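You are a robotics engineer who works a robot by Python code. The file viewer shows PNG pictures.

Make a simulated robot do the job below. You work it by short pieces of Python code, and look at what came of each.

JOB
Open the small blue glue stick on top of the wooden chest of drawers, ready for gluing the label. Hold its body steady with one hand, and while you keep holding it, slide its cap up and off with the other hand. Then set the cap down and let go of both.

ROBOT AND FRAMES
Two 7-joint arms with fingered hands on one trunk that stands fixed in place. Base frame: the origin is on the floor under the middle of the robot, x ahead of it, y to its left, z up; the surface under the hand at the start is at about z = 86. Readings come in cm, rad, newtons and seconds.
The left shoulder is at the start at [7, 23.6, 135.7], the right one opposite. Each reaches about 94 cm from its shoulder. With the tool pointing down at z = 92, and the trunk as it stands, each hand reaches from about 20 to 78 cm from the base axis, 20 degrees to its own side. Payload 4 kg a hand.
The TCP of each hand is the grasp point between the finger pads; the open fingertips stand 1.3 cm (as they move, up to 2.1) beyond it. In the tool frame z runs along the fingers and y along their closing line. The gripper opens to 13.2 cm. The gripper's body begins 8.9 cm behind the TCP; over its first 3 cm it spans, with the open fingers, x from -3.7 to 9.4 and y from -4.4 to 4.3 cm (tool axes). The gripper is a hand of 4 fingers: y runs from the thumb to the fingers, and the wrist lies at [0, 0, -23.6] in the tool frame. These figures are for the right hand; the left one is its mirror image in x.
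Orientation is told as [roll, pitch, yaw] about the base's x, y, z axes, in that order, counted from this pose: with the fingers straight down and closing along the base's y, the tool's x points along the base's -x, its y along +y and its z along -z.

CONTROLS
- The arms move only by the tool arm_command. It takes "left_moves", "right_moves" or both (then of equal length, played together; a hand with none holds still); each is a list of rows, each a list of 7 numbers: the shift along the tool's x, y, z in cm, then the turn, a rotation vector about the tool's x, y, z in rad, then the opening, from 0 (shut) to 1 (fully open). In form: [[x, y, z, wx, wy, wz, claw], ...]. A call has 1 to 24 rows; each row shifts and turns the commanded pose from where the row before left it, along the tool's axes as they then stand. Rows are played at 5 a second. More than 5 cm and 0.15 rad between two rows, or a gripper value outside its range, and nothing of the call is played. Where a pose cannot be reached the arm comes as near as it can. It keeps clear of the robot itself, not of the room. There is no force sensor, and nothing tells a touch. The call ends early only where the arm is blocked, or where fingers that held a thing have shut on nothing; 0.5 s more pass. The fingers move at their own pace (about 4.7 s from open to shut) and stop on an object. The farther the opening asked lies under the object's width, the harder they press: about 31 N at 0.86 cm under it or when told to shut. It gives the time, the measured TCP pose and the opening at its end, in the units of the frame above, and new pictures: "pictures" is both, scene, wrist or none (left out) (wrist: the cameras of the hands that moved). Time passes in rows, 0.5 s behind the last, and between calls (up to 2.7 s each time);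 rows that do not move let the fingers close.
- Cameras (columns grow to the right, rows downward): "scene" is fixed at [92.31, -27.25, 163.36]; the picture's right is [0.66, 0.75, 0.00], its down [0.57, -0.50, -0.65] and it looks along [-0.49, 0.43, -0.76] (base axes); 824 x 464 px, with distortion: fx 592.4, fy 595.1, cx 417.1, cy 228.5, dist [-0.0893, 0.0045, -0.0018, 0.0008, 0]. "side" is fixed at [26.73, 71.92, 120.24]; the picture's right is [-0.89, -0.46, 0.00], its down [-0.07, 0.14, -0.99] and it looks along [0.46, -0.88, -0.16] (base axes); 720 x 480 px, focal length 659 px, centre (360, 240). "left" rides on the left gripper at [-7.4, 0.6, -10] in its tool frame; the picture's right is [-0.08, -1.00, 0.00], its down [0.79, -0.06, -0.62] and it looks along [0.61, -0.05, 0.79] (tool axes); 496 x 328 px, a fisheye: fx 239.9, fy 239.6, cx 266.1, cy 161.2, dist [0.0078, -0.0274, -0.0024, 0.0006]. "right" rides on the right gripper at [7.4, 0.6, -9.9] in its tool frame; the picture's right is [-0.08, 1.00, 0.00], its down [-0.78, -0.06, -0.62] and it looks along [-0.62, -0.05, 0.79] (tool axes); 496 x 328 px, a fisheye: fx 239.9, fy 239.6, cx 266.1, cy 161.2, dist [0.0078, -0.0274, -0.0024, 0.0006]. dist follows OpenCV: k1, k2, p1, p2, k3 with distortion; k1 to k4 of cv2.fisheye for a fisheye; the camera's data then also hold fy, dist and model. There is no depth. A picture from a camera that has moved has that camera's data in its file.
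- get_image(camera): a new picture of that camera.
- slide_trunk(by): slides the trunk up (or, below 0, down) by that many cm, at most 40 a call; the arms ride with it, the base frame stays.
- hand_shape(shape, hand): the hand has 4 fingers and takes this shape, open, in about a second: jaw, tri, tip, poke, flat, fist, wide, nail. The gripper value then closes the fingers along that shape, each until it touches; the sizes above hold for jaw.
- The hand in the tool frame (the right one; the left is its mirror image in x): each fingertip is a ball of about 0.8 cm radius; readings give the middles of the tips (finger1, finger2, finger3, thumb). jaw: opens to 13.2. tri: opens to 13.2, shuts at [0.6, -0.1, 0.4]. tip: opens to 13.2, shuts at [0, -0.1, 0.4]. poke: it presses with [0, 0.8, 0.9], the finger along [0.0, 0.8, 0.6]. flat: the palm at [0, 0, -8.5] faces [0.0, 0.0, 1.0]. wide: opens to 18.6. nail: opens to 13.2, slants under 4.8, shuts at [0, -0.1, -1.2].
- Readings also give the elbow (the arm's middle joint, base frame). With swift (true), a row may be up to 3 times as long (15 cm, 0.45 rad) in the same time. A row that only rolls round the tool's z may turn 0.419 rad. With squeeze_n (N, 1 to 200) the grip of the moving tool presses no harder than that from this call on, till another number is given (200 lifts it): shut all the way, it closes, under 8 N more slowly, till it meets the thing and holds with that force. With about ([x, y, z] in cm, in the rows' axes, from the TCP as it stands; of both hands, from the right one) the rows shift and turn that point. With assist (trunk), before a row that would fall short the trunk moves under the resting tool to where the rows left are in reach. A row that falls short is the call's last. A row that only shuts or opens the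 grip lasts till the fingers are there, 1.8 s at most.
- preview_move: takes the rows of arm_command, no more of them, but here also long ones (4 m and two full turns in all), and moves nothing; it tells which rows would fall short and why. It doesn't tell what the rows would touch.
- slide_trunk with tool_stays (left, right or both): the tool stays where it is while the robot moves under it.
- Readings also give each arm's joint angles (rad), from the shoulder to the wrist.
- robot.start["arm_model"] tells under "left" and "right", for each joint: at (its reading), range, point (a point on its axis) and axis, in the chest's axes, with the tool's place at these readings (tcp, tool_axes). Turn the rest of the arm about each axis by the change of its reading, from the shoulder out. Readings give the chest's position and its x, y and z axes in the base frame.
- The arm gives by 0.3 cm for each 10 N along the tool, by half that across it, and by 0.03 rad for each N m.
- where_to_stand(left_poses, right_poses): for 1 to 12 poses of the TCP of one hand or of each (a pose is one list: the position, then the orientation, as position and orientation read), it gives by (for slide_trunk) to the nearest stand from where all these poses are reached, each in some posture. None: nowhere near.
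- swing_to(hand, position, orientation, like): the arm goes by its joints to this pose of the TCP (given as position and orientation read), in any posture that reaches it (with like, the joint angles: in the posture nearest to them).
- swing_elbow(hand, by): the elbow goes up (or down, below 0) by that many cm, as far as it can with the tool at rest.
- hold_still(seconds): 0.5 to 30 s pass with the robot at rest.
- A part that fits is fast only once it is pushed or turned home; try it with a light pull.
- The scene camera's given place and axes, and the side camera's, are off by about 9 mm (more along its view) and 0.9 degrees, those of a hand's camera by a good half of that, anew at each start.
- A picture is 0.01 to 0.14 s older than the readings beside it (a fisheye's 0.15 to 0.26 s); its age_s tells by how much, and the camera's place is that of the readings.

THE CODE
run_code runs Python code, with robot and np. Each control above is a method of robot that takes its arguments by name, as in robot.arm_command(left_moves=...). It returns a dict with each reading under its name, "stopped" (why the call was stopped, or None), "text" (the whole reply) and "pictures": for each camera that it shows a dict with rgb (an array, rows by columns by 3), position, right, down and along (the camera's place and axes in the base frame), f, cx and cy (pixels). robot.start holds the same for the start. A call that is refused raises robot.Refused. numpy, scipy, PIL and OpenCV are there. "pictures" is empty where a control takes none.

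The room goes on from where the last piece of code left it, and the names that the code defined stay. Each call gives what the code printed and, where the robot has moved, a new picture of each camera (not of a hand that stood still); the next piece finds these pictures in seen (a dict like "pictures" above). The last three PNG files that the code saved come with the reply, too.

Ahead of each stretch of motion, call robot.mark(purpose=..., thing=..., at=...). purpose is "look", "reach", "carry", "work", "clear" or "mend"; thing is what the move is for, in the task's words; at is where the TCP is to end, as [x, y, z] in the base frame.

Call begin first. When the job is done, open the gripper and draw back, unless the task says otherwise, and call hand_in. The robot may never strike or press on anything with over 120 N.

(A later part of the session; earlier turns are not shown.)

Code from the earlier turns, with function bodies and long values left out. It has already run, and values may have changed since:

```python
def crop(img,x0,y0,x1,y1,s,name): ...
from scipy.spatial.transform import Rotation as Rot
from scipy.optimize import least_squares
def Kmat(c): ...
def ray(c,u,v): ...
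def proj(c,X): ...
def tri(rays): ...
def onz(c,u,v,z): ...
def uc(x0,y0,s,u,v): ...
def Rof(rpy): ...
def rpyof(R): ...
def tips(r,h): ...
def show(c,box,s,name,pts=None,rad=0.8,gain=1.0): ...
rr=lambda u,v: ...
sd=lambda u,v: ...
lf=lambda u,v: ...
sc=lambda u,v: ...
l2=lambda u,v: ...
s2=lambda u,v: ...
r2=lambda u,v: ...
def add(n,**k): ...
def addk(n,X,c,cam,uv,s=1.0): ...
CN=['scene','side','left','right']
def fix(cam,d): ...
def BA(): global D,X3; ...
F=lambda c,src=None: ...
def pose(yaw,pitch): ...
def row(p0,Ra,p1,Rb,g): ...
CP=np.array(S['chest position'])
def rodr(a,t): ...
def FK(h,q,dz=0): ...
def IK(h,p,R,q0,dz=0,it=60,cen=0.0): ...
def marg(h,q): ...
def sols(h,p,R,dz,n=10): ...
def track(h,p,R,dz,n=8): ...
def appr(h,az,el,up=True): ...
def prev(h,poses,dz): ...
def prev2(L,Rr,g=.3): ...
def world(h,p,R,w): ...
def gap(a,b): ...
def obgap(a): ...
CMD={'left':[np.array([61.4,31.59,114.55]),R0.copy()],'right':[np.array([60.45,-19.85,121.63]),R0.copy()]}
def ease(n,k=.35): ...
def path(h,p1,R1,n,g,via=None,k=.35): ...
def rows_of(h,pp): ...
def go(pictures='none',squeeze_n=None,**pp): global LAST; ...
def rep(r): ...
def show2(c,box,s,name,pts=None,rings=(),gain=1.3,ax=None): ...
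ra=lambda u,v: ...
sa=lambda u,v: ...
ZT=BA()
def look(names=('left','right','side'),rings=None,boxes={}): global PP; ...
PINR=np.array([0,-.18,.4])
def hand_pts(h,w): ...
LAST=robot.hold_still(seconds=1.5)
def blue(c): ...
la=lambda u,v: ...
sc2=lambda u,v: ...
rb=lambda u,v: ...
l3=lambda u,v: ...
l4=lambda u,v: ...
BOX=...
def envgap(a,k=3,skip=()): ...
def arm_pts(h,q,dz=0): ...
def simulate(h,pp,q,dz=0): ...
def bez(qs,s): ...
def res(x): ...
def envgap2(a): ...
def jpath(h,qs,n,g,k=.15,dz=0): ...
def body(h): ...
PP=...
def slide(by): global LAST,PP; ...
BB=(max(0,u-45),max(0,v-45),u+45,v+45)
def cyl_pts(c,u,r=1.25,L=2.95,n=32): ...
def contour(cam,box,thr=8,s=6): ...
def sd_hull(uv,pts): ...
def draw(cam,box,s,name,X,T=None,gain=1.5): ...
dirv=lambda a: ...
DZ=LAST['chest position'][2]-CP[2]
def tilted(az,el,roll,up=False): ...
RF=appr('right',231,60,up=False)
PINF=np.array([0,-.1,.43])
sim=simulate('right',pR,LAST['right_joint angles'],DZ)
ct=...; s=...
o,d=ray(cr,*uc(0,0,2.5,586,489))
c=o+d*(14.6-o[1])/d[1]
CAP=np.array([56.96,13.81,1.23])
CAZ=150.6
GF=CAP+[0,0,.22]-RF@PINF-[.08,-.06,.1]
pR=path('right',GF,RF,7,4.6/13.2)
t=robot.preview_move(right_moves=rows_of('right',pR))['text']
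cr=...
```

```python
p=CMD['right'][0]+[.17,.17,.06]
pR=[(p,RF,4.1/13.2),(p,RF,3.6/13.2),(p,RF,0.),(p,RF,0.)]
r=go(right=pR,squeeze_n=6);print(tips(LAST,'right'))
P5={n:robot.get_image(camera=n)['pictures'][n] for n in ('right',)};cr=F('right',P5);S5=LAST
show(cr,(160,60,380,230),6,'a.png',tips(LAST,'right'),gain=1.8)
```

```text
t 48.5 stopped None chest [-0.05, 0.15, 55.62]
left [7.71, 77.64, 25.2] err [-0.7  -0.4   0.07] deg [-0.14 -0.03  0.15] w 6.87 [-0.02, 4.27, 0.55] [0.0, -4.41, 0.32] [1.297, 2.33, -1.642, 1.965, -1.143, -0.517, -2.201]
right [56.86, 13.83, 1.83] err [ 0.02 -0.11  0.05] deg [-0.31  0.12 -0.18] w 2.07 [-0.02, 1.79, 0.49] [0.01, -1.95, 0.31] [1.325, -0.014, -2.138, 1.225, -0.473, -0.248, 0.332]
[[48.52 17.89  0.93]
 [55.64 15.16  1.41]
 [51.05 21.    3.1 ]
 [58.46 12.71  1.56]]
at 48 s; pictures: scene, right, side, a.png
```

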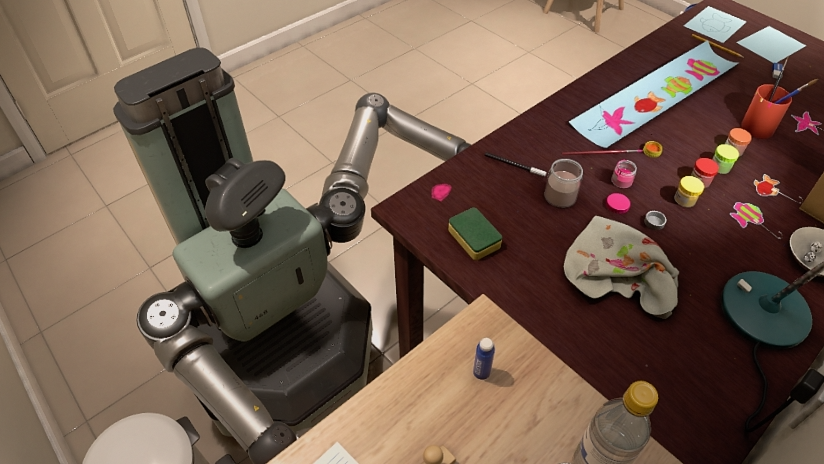

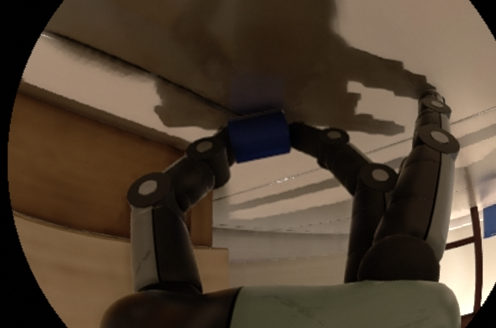

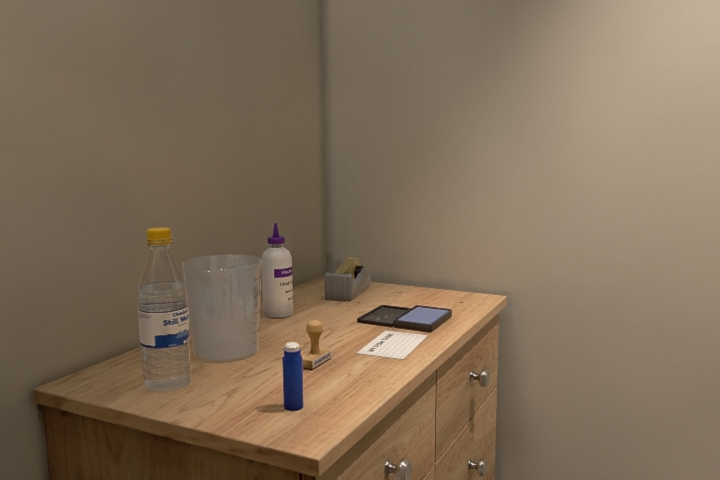

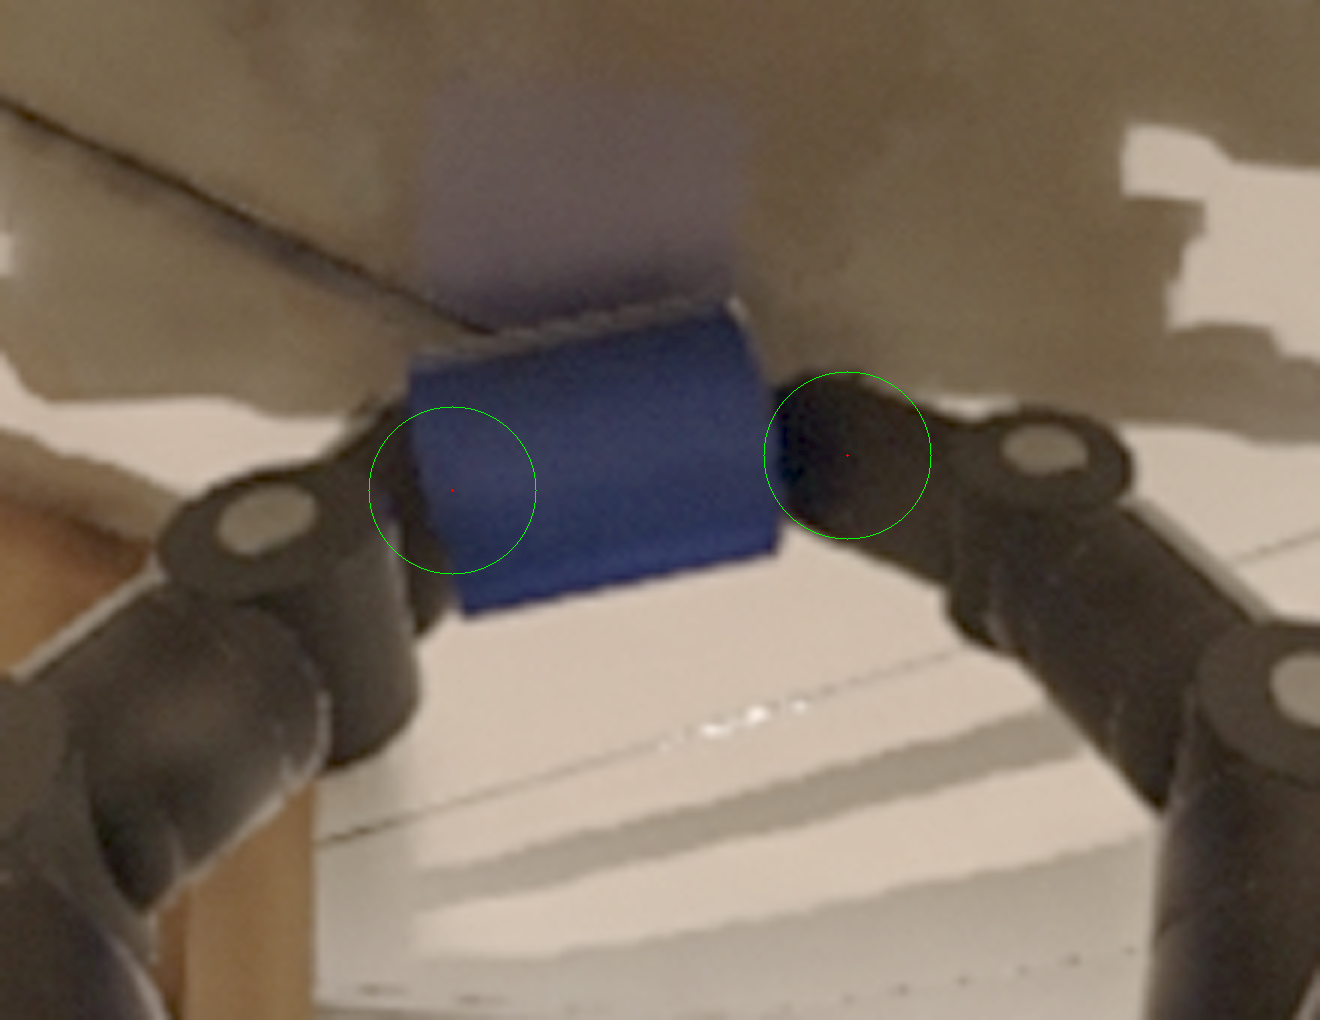

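```python
PGRIP=CMD['right'][0].copy();ZGRIP=LAST['right_position'][2]
endR=np.array([50.5,5.5,13.])
pR=path('right',endR,RF,13,0.,via=[PGRIP+[-.5,0,5]],k=.5)
sim=simulate('right',[(p,R,2.1/13.2) for p,R,g in pR],LAST['right_joint angles'],DZ);print([envgap(a[2],1,skip=('floor',)) for a in sim])
print([envgap(sim[-1][2]+[0,0,dz,0],1) for dz in range(0,85,7)])
t=robot.preview_move(right_moves=rows_of('right',pR))['text'];print(t)
if 'every row' in t:
    robot.mark(purpose='mend',thing='fallen cap, back up to the top of the chest',at=[66.,-3.,88.])
    r=go(right=pR);print(LAST['right_elbow'])
    for dz in range(0,85,7): print(dz,envgap(body('left')+[0,0,dz,0],1),envgap(body('right')+[0,0,dz,0],2))
    P6={n:robot.get_image(camera=n)['pictures'][n] for n in ('right',)};cr=F('right',P6)
    show(cr,(160,60,380,230),6,'a.png',tips(LAST,'right'),gain=1.8)
```

```text
[[('chest', 1.0)], [('chest', 1.0)], [('chest', 1.1)], [('chest', 1.4)], [('chest', 1.8)], [('chest', 2.4)], [('chest', 3.2)], [('chest', 4.1)], [('chest', 5.0)], [('knob-4_14', 4.6)], [('knob-4_14', 4.3)], [('knob-4_14', 4.2)], [('knob-4_14', 4.2)]]
[[('knob-4_14', 4.2)], [('knob-4_34', 6.2)], [('knob-4_34', 4.2)], [('knob-4_34', 4.2)], [('knob-4_55', 6.2)], [('knob-4_55', 4.2)], [('knob-4_55', 4.2)], [('knob-4_75', 6.1)], [('knob-4_75', 4.2)], [('knob-4_75', 4.3)], [('chesttop', 5.6)], [('chesttop', 7.2)], [('chesttop', 12.0)]]
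every row is in reach
right fingertips at the last pose, as now bent (base frame): [[42.1, 9.4, 12.2], [49.4, 6.6, 12.6], [44.7, 12.5, 14.4], [52.2, 4.2, 12.8]]
t 51.4 stopped None chest [0.03, -0.0, 55.69]
left [7.71, 77.64, 25.2] err [-0.7  -0.4   0.07] deg [-0.14 -0.03  0.15] w 6.87 [-0.02, 4.27, 0.55] [0.0, -4.41, 0.32] [1.297, 2.328, -1.644, 1.965, -1.14, -0.518, -2.203]
right [50.5, 5.41, 13.05] err [ 0.   -0.09  0.05] deg [-0.12  0.09 -0.01] w 2.1 [-0.02, 1.79, 0.49] [0.01, -1.95, 0.31] [1.583, 0.314, -2.1, 1.861, -0.602, -0.414, 0.49]
[40.9, -31.86, 54.58]
0 [('leg', 12.9)] [('knob-4_14', 4.2), ('chest', 7.3)]
7 [('table', 12.1)] [('knob-4_34', 6.1), ('knob-4_14', 6.3)]
14 [('table', 10.3)] [('knob-4_34', 4.2), ('chest', 7.3)]
21 [('table', 10.3)] [('knob-4_34', 4.2), ('chest', 7.3)]
28 [('table', 10.1)] [('knob-4_55', 6.1), ('knob-4_34', 6.5)]
35 [('table', 10.8)] [('knob-4_55', 4.2), ('chest', 7.3)]
42 [('table', 10.0)] [('knob-4_55', 4.2), ('knob-4_75', 7.2)]
49 [('table', 10.0)] [('knob-4_75', 6.0), ('knob-4_55', 6.8)]
56 [('table', 11.8)] [('knob-4_75', 4.2), ('table', 6.1)]
63 [('items', 15.8)] [('knob-4_75', 4.2), ('chesttop', 6.3)]
70 [('items', 20.3)] [('chesttop', 5.6), ('knob-4_75', 7.2)]
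77 [('items', 25.9)] [('chesttop', 7.3), ('chest', 9.3)]
84 [('items', 32.0)] [('chesttop', 12.0), ('chest', 13.9)]
at 51 s; pictures: scene, right, side, a.png
```

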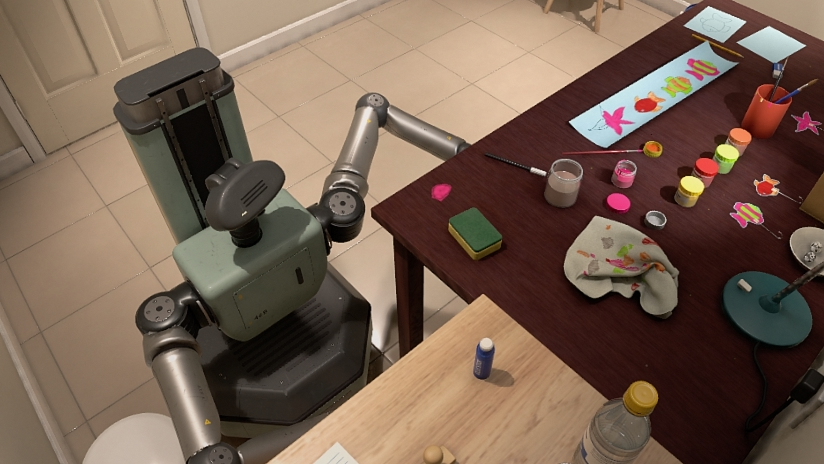

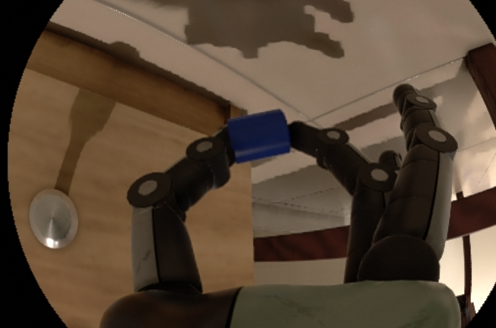

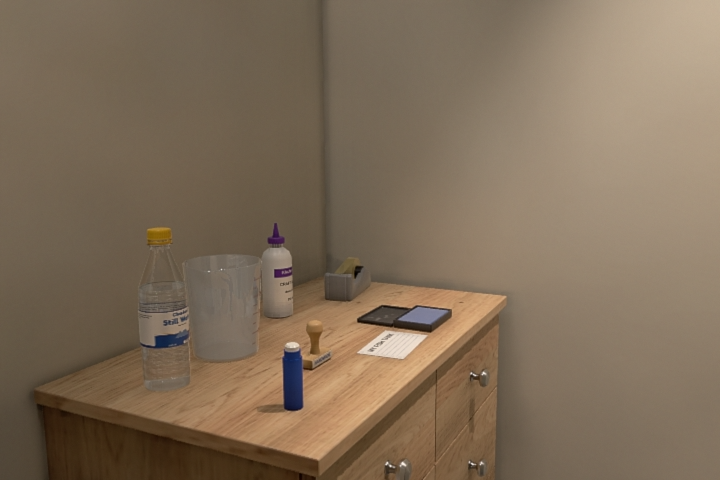

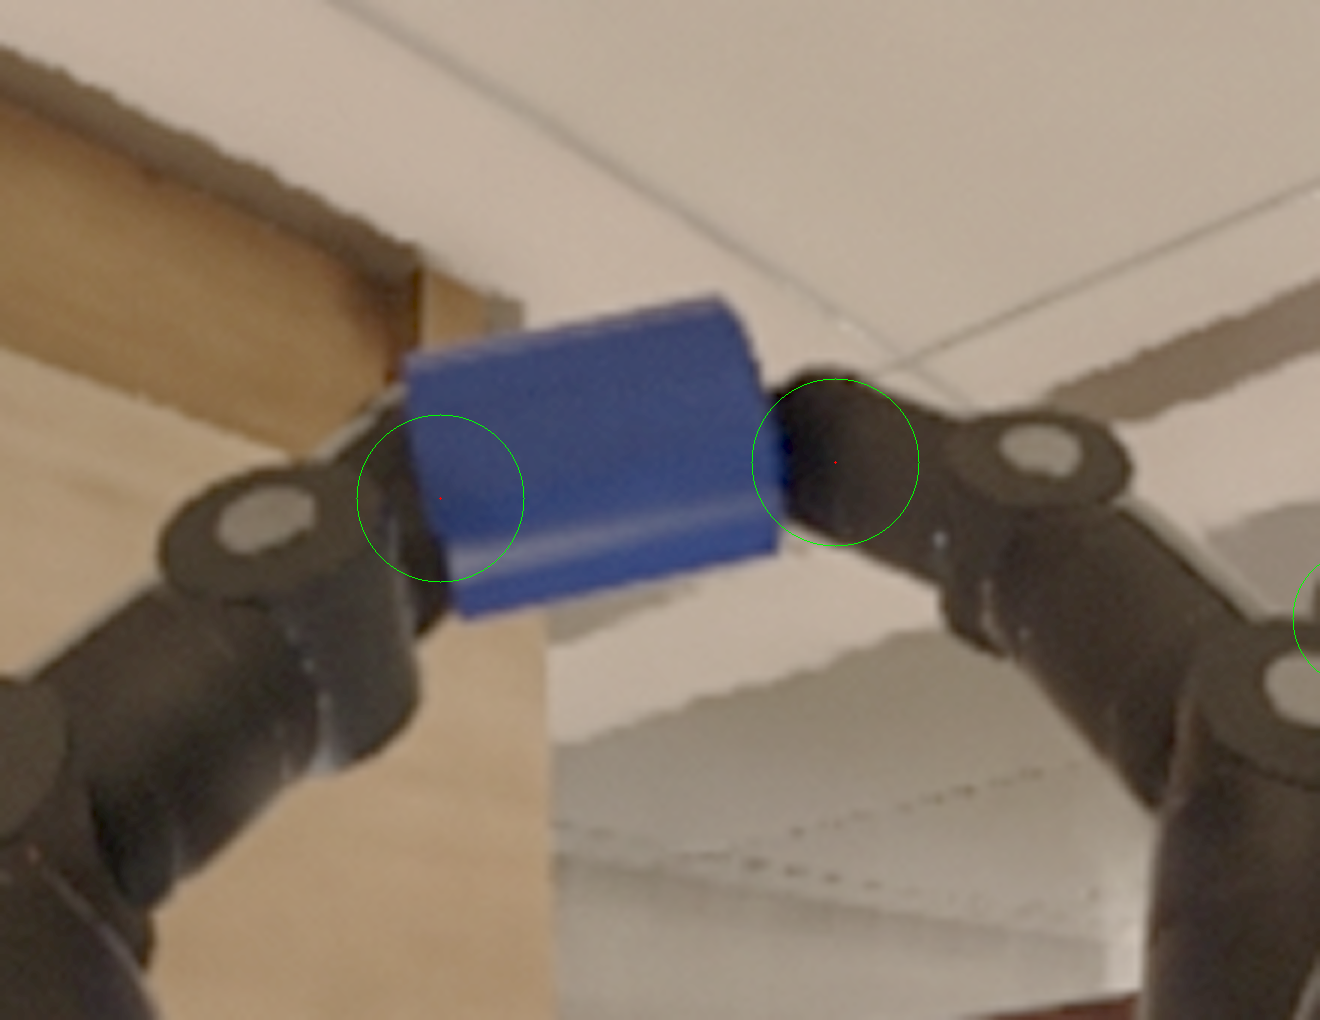

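```python
slide(40)
if LAST['stopped'] is None and LAST['right_width']>1.7:
    slide(40)
print(LAST['right_fingertips']);print(tips(LAST,'right'))
P7=PP;S7=LAST
show(F('right',PP),(160,60,380,230),6,'a.png',tips(LAST,'right'),gain=1.4)
u,v=proj(F('side',PP),LAST['right_position'])[0].astype(int);B7=(u-80,v-90,min(720,u+80),min(480,v+50));print(B7)
show(F('side',PP),B7,7,'b.png',tips(LAST,'right'),gain=1.4)
u,v=proj(F('scene',PP),LAST['right_position'])[0].astype(int);B8=(u-50,v-50,u+50,v+40);print(B8)
show(F('scene',PP),B8,10,'c.png',tips(LAST,'right'),gain=1.4)
```

```text
t 56.4 stopped None chest [0.11, 0.07, 95.63]
left [7.71, 77.68, 65.08] err [-0.7  -0.36 -0.05] deg [-0.14 -0.03  0.15] w 6.87 [-0.02, 4.27, 0.55] [0.0, -4.41, 0.32] [1.304, 2.332, -1.648, 1.965, -1.143, -0.52, -2.206]
right [50.45, 5.36, 52.95] err [-0.05 -0.14 -0.05] deg [-0.12  0.09 -0.01] w 2.1 [-0.02, 1.79, 0.49] [0.01, -1.95, 0.31] [1.592, 0.309, -2.11, 1.862, -0.593, -0.41, 0.497]
[-43.6, 50.4]
t 61.6 stopped None chest [0.23, 0.26, 135.35]
left [7.76, 77.77, 105.15] err [-0.65 -0.27  0.02] deg [-0.03 -0.06  0.15] w 6.87 [-0.02, 4.27, 0.55] [0.0, -4.41, 0.32] [1.295, 2.332, -1.641, 1.969, -1.141, -0.515, -2.201]
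right [50.52, 5.51, 92.97] err [ 0.02  0.01 -0.03] deg [-0.1   0.02  0.19] w 2.1 [-0.02, 1.79, 0.49] [0.01, -1.95, 0.31] [1.593, 0.311, -2.11, 1.864, -0.595, -0.408, 0.499]
[-83.6, 10.4]
[[2.37, 7.81, 0.37], [-0.02, 1.79, 0.49], [-2.37, 7.78, 0.42], [0.01, -1.95, 0.31]]
[[43.26  8.95 91.46]
 [49.29  6.84 92.55]
 [45.88 12.15 93.78]
 [52.13  4.4  92.7 ]]
(np.int64(356), np.int64(287), np.int64(516), np.int64(427))
(np.int64(343), np.int64(216), np.int64(443), np.int64(306))
at 62 s; pictures: scene, right, left, side, a.png, b.png, c.png
```

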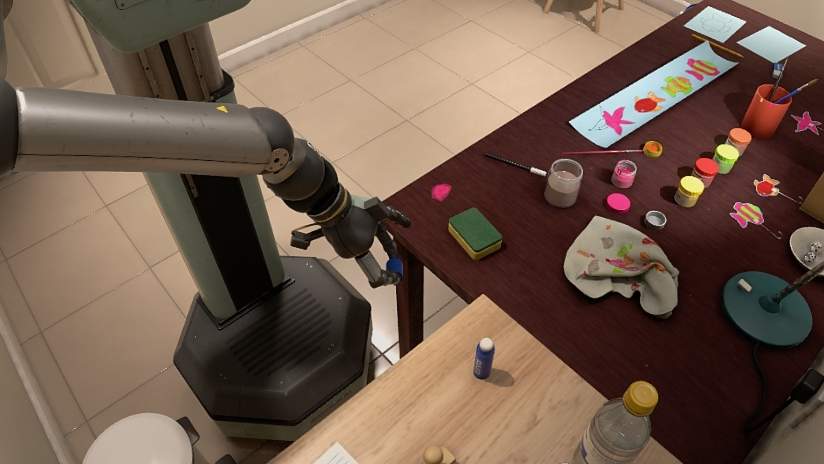

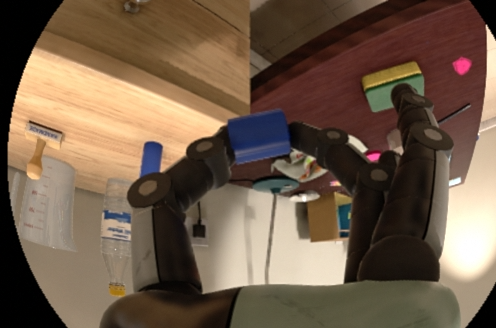

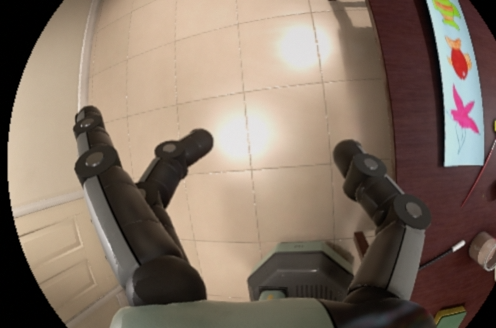

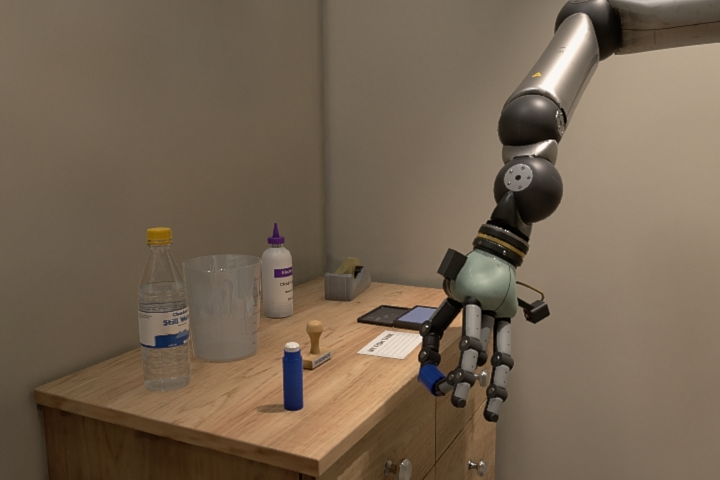

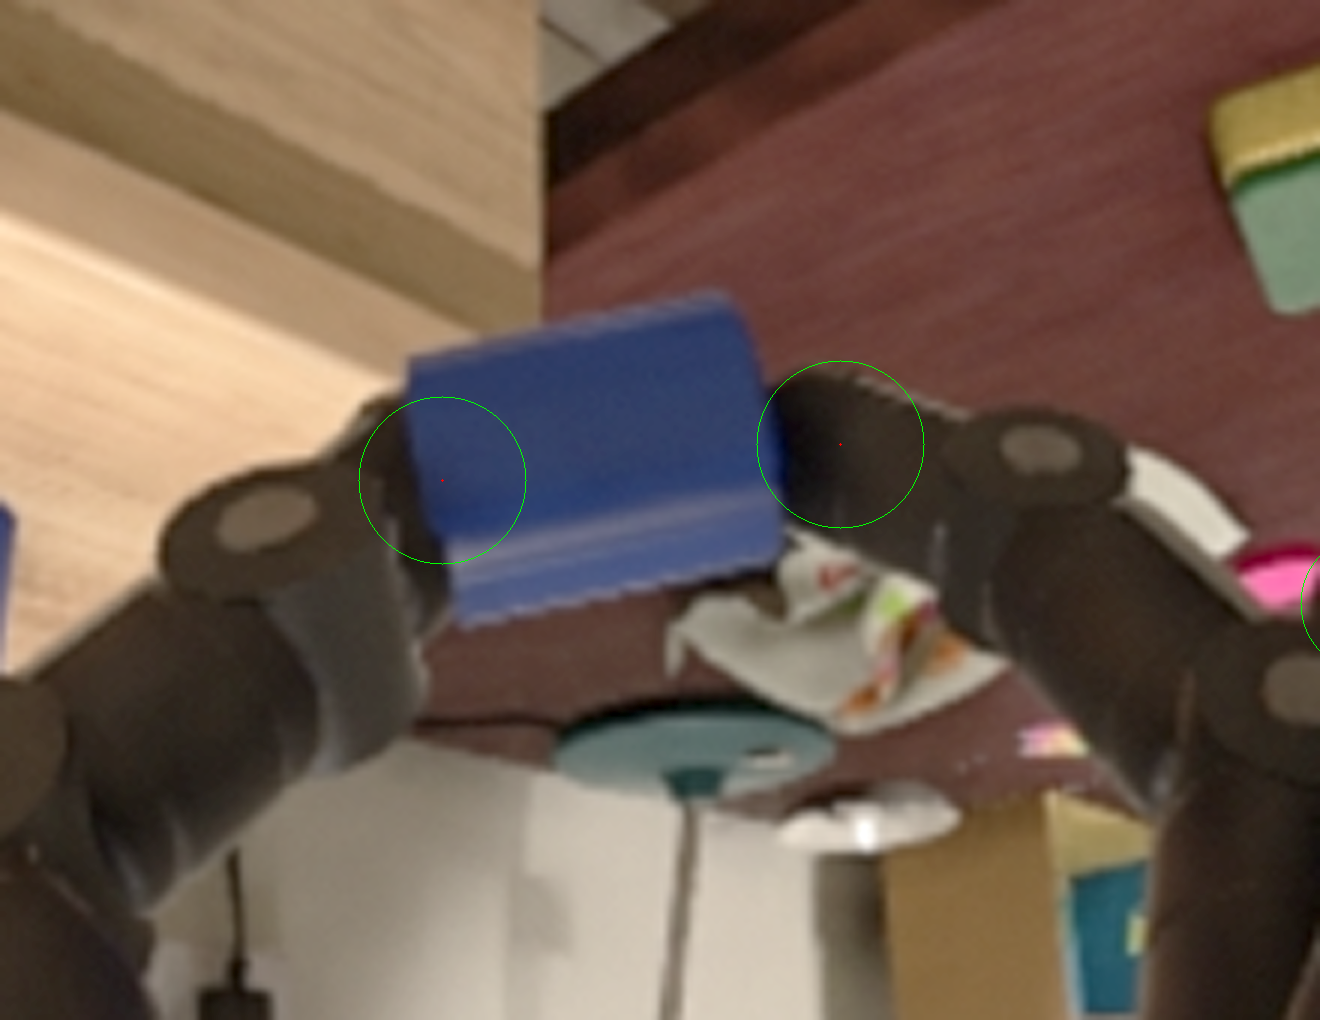

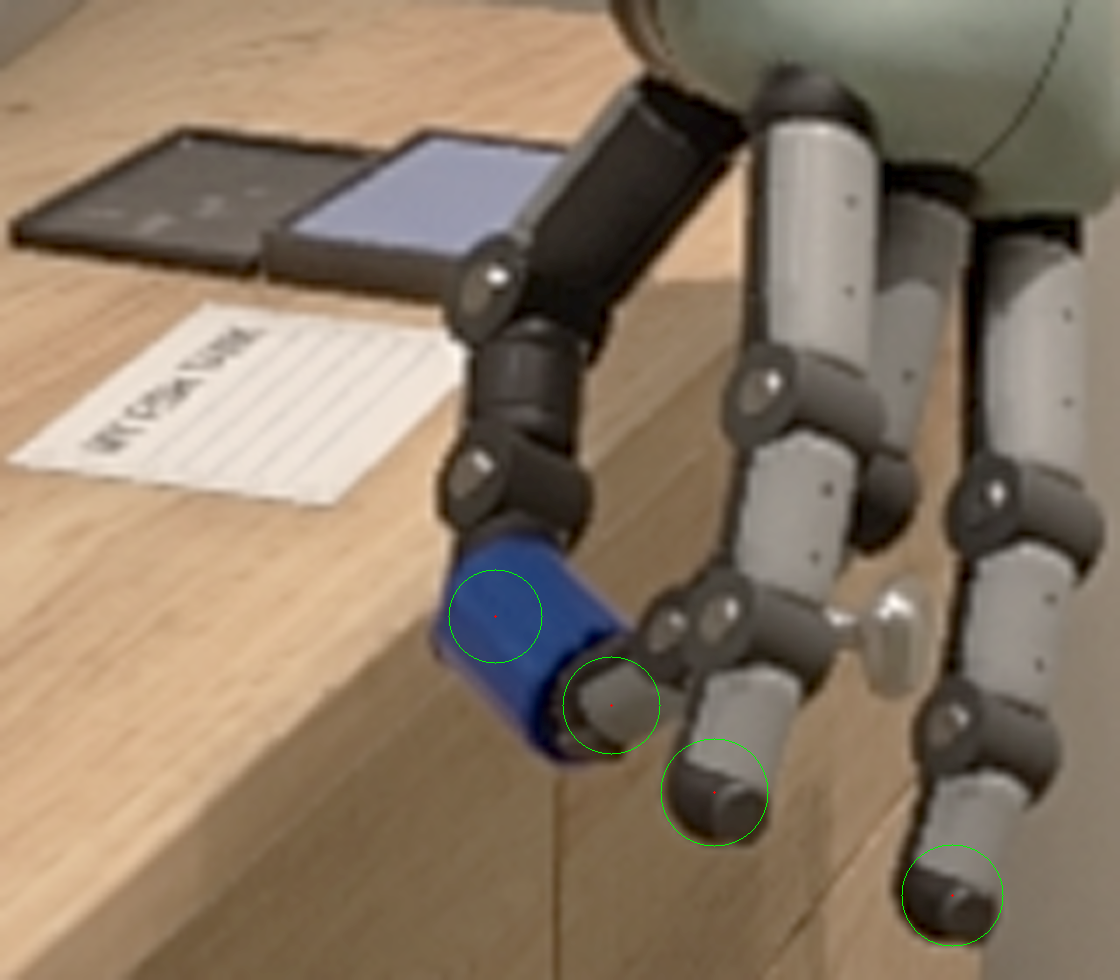

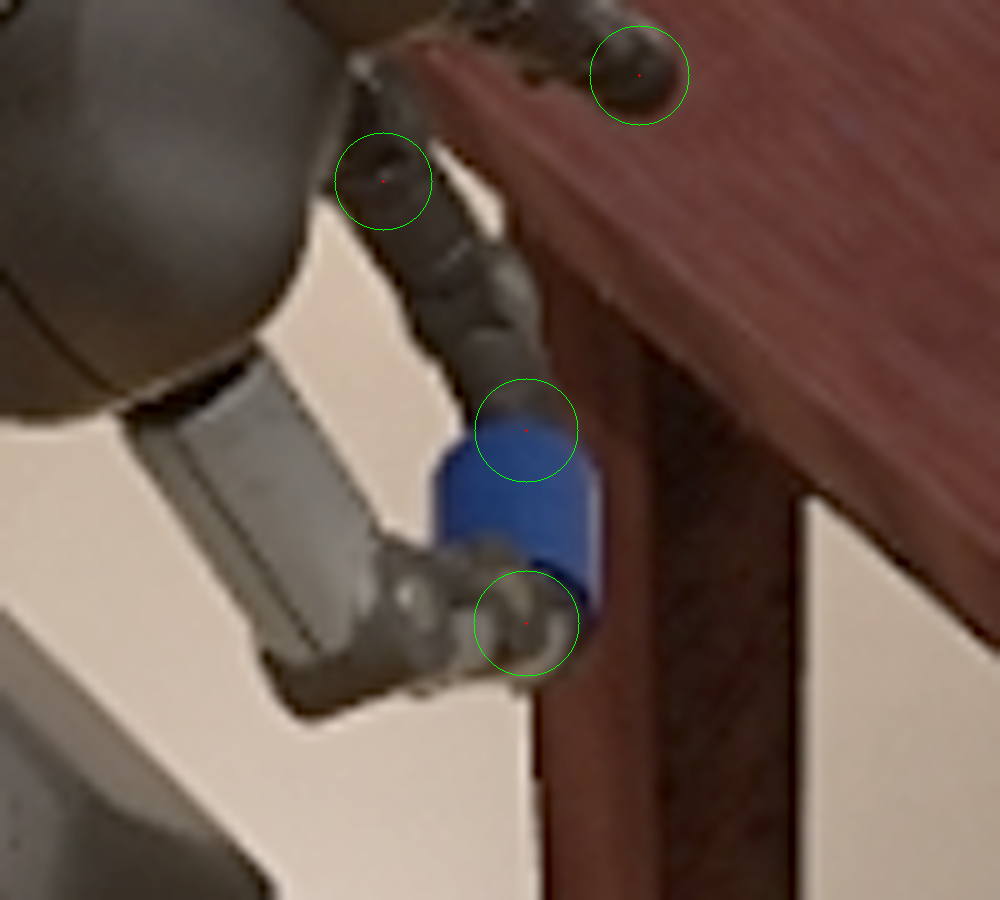

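```python
pr,Rr=np.array(LAST['right_position']),Rof(LAST['right_orientation'])
cr=F('right',P7);ct=contour(cr,(220,95,305,175),thr=5)
ct=ct[(ct[:,0]>236)&(ct[:,0]<280)]
cm,e=tri([ray(cr,*uc(160,60,6,597,458)),ray(F('side',P7),*uc(356,287,7,541,647))]);CT=Rr.T@(cm-pr);print('cap centre',cm,e,'tool',CT,'below TCP',pr[2]-cm[2])
RS=appr('right',256,60,up=False)
GS=np.array([66.2,-2.2,ZT+1.83])
pR=path('right',GS+[0,0,.6],RS,13,0.,via=[[60,0,95],GS+[0,0,5]])
DZ=LAST['chest position'][2]-CP[2]
sim=simulate('right',[(p,R,2.1/13.2) for p,R,g in pR],LAST['right_joint angles'],DZ);print([envgap(a[2],2) for a in sim][5:])
print('low finger',[p+R@np.array(LAST['right_fingertips'][0]) for p,R,g in pR][-2:],envgap(world('right',GS,RS,4.8),5))
t=robot.preview_move(right_moves=rows_of('right',pR))['text'];print(t)
if 'every row' in t:
    robot.mark(purpose='carry',thing='cap of the glue stick',at=[round(float(v),1) for v in GS])
    r=go(right=pR);print(tips(LAST,'right'))
    PP={n:robot.get_image(camera=n)['pictures'][n] for n in CN}
    pr,Rr=np.array(LAST['right_position']),Rof(LAST['right_orientation']);c=pr+Rr@CT;print('cap centre',c,'gap',c[2]-1.23-ZT)
    draw(F('side',PP),(270,330,420,430),8,'a.png',cyl_pts(c,Rr[:,1]),tips(LAST,'right'))
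    draw(F('right',PP),(160,60,380,230),6,'b.png',cyl_pts(c,Rr[:,1]),tips(LAST,'right'),gain=1.2)
```

```text
cap centre [50.99  5.29 92.64] [0.03, 0.03] tool [ 0.06 -0.5   0.35] below TCP 0.32887018463581796
[[('chesttop', 6.0), ('stick', 6.9)], [('chesttop', 5.4), ('stick', 6.3)], [('chesttop', 4.7), ('chest', 5.8)], [('chesttop', 3.9), ('chest', 5.0)], [('chesttop', 2.9), ('chest', 4.0)], [('chesttop', 2.0), ('chest', 3.1)], [('chesttop', 1.3), ('chest', 2.4)], [('chesttop', 1.1), ('chest', 2.2)]]
low finger [array([58.17, -2.06, 87.25]), array([58.17, -2.12, 87.02])] [('chesttop', 0.5), ('chest', 1.6), ('stampbase', 2.4), ('stamp', 2.5), ('stick', 6.3)]
every row is in reach
right fingertips at the last pose, as now bent (base frame): [[58.2, -2.2, 87.0], [64.6, -1.7, 88.1], [59.1, 1.7, 89.3], [68.1, -2.6, 88.3]]
t 65.3 stopped None chest [0.25, 0.26, 135.68]
left [7.74, 77.76, 105.19] err [-0.67 -0.28  0.06] deg [-0.14 -0.03  0.15] w 6.87 [-0.02, 4.27, 0.55] [0.0, -4.41, 0.32] [1.295, 2.334, -1.644, 1.967, -1.138, -0.517, -2.203]
right [66.32, -2.24, 88.66] err [ 0.12 -0.04  0.13] deg [-0.06  0.12  0.03] w 2.1 [-0.02, 1.79, 0.49] [0.01, -1.95, 0.31] [1.496, 0.272, -2.199, 1.107, -0.429, 0.377, -0.248]
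[[58.29 -2.17 87.17]
 [64.65 -1.55 88.25]
 [59.32  1.83 89.49]
 [68.25 -2.57 88.38]]
cap centre [66.84 -2.24 88.33] gap 1.003621354435893
at 65 s; pictures: scene, right, side, a.png, b.png
```

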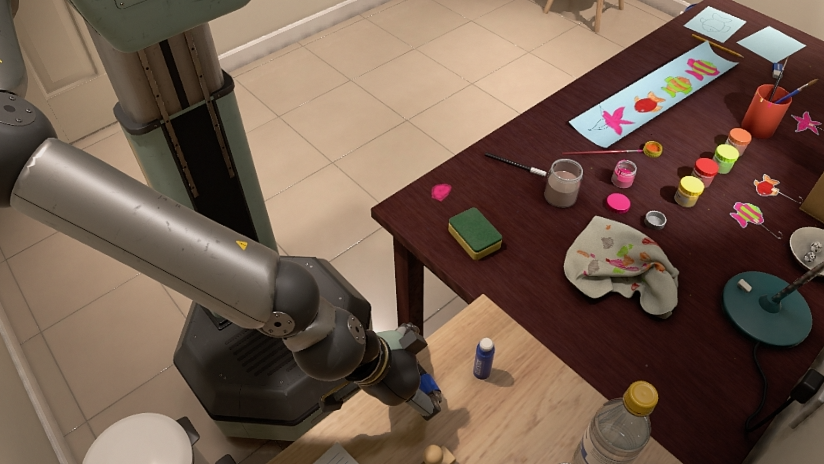

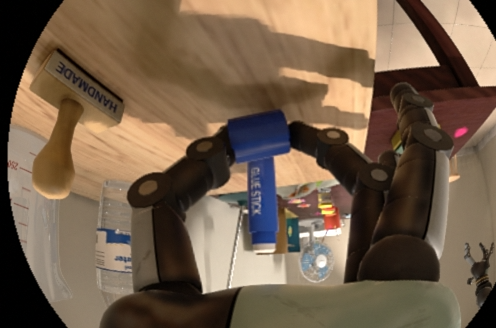

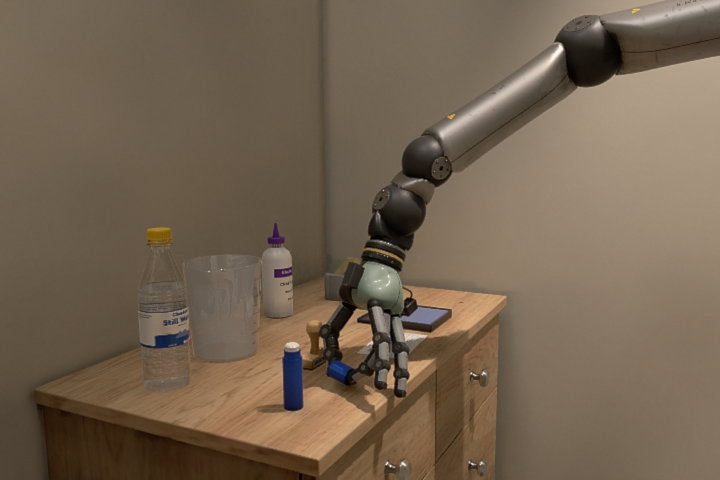

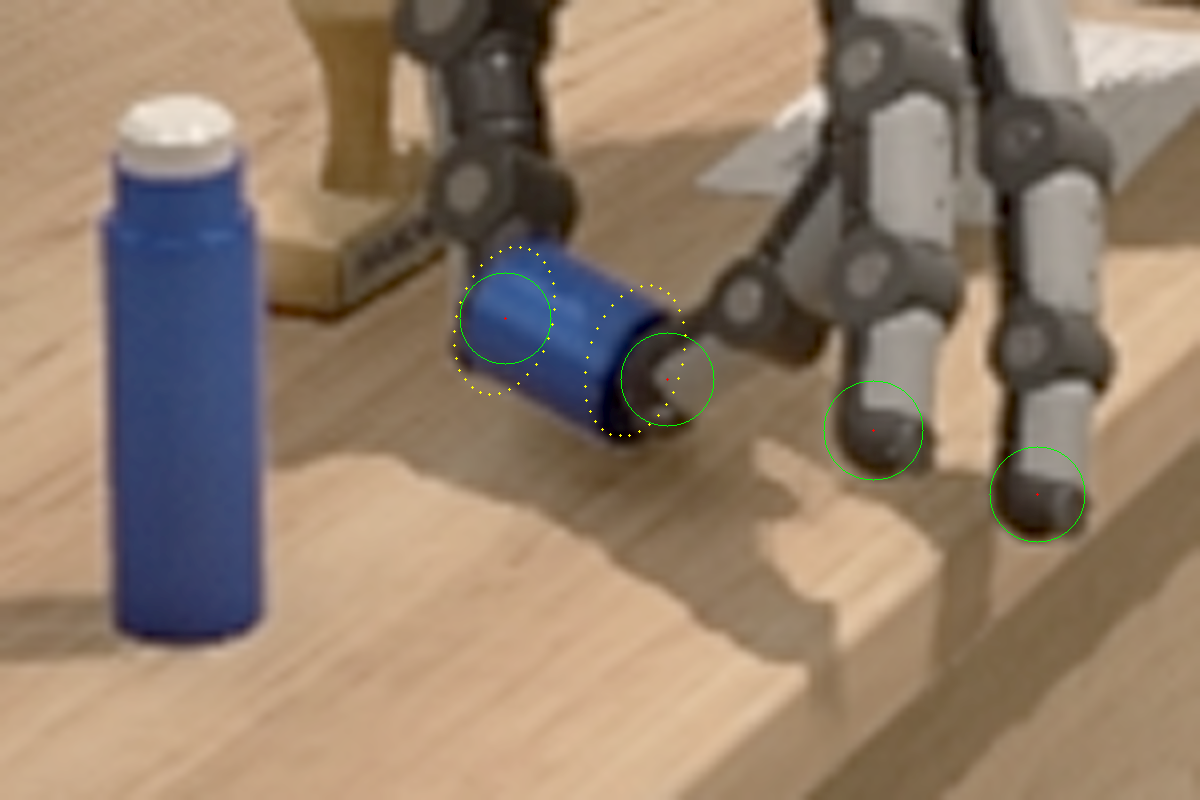

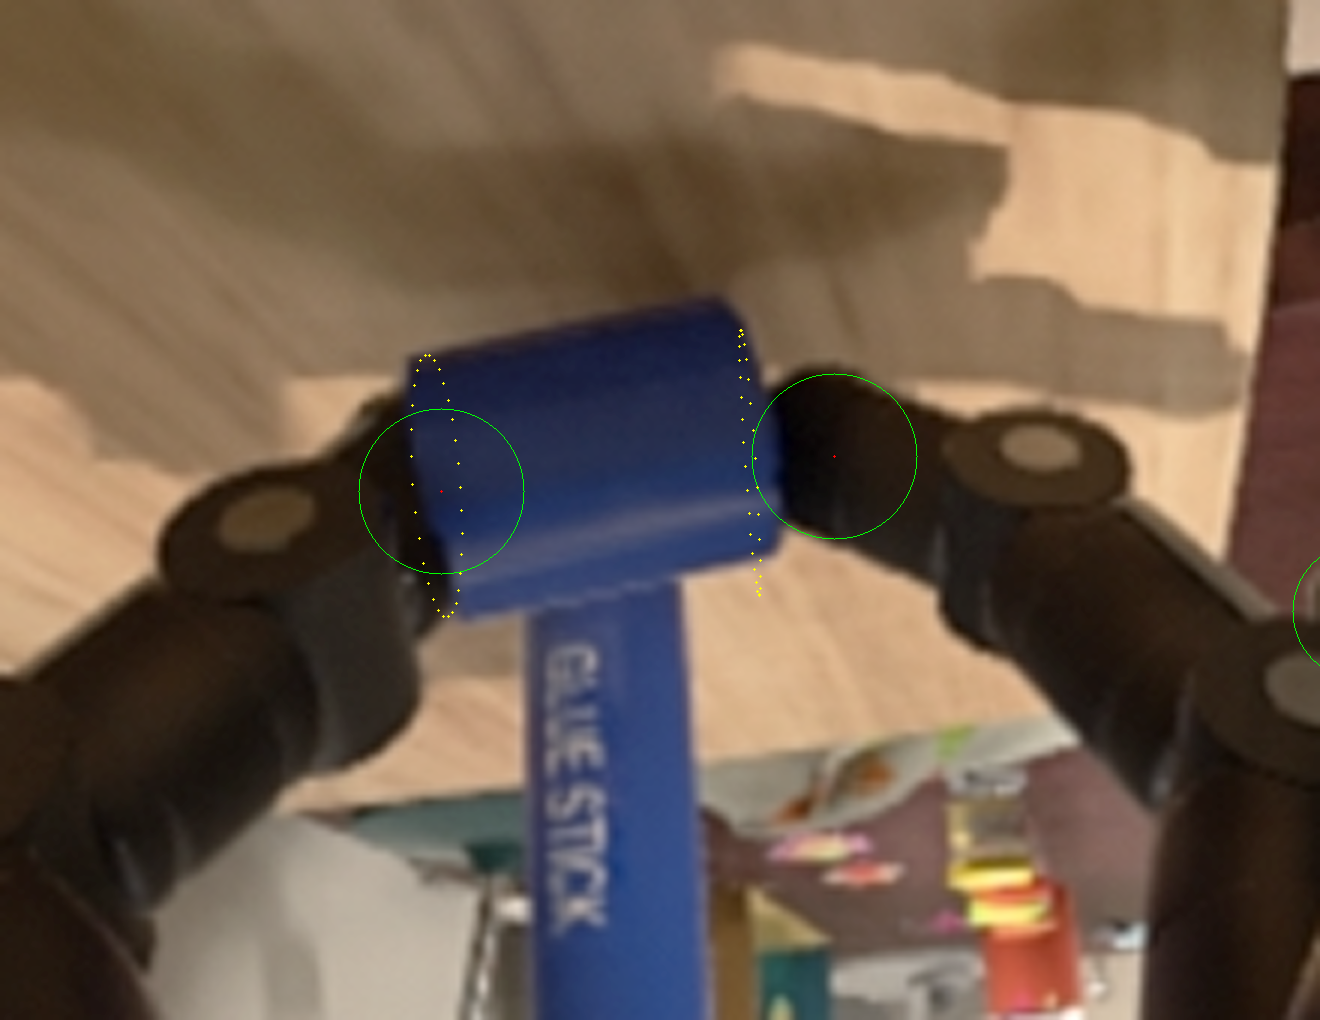

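```python
cr=F('right',PP);cs_=F('side',PP)
c1=contour(cr,(220,95,305,152),thr=0);c1=c1[(c1[:,1]<122)&(c1[:,0]>230)&(c1[:,0]<278)]
c1=np.vstack([c1[::3],[uc(160,60,6,*uv) for uv in ((470,617),(520,607),(600,592),(690,572),(770,555),(412,420),(430,520),(742,325),(762,380),(784,500))]])
c2=np.array([uc(270,330,8,*uv) for uv in ((560,243),(600,270),(650,303),(480,368),(540,405),(595,437),(615,447),(468,300),(490,265),(520,240))])
def fit(x): return np.r_[sd_hull(proj(cr,cyl_pts(x[:3],Rr@np.array([x[3],1,x[4]]),1.23,2.9)),c1)*.5,sd_hull(proj(cs_,cyl_pts(x[:3],Rr@np.array([x[3],1,x[4]]),1.23,2.9)),c2)]
s=least_squares(fit,[*c,0,.1]);ax=Rr@np.array([s.x[3],1,s.x[4]]);ax/=np.linalg.norm(ax);cc=s.x[:3]
print(cc,ax,np.std(s.fun),'gap',cc[2]-1.22-ZT)
hz=np.array([ax[0],ax[1],0]);hz/=np.linalg.norm(hz);Rl=Rot.from_rotvec(np.cross(ax,hz)).as_matrix()
RS2=Rl@RS;p1=CMD['right'][0]+(cc-pr)-Rl@(cc-pr)-[0,0,cc[2]-1.22-ZT+.03]
print(p1,envgap(world('right',p1,RS2,4.8),5))
pR=path('right',p1,RS2,6,0.)
t=robot.preview_move(right_moves=rows_of('right',pR))['text'];print(t)
if 'every row' in t and abs(ax[2])<.2 and .6<cc[2]-1.22-ZT<1.2:
    r=go(right=pR);print(tips(LAST,'right'))
    PP={n:robot.get_image(camera=n)['pictures'][n] for n in CN}
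    show(F('side',PP),(270,330,420,430),8,'a.png',gain=1.4)
    show(F('right',PP),(160,60,380,230),6,'b.png',gain=1.4)
```

```text
[66.78 -2.4  88.28] [-0.94  0.28 -0.19] 0.23958912207392272 gap 0.9615204504232224
[66.28 -2.22 87.62] [('chesttop', -0.4), ('chest', 0.7), ('stampbase', 1.5), ('stamp', 1.8), ('stick', 6.3)]
every row is in reach
right fingertips at the last pose, as now bent (base frame): [[58.1, -2.2, 87.6], [64.6, -1.7, 87.5], [59.5, 1.6, 89.9], [68.1, -2.7, 87.0]]
t 66.8 stopped None chest [0.21, 0.28, 135.69]
left [7.84, 77.65, 105.13] err [-0.57 -0.39  0.  ] deg [-0.14 -0.03  0.15] w 6.87 [-0.02, 4.27, 0.55] [0.0, -4.41, 0.32] [1.295, 2.334, -1.644, 1.967, -1.138, -0.517, -2.203]
right [66.48, -2.31, 87.85] err [ 0.2  -0.09  0.23] deg [-0.18 -0.22 -0.04] w 2.1 [-0.02, 1.79, 0.49] [-0.02, -1.96, 0.35] [1.428, 0.171, -2.211, 0.822, -0.475, 0.691, -0.236]
[[58.31 -2.18 87.78]
 [64.76 -1.61 87.77]
 [59.75  1.7  90.09]
 [68.35 -2.58 87.21]]
at 67 s; pictures: scene, right, side, a.png, b.png
```

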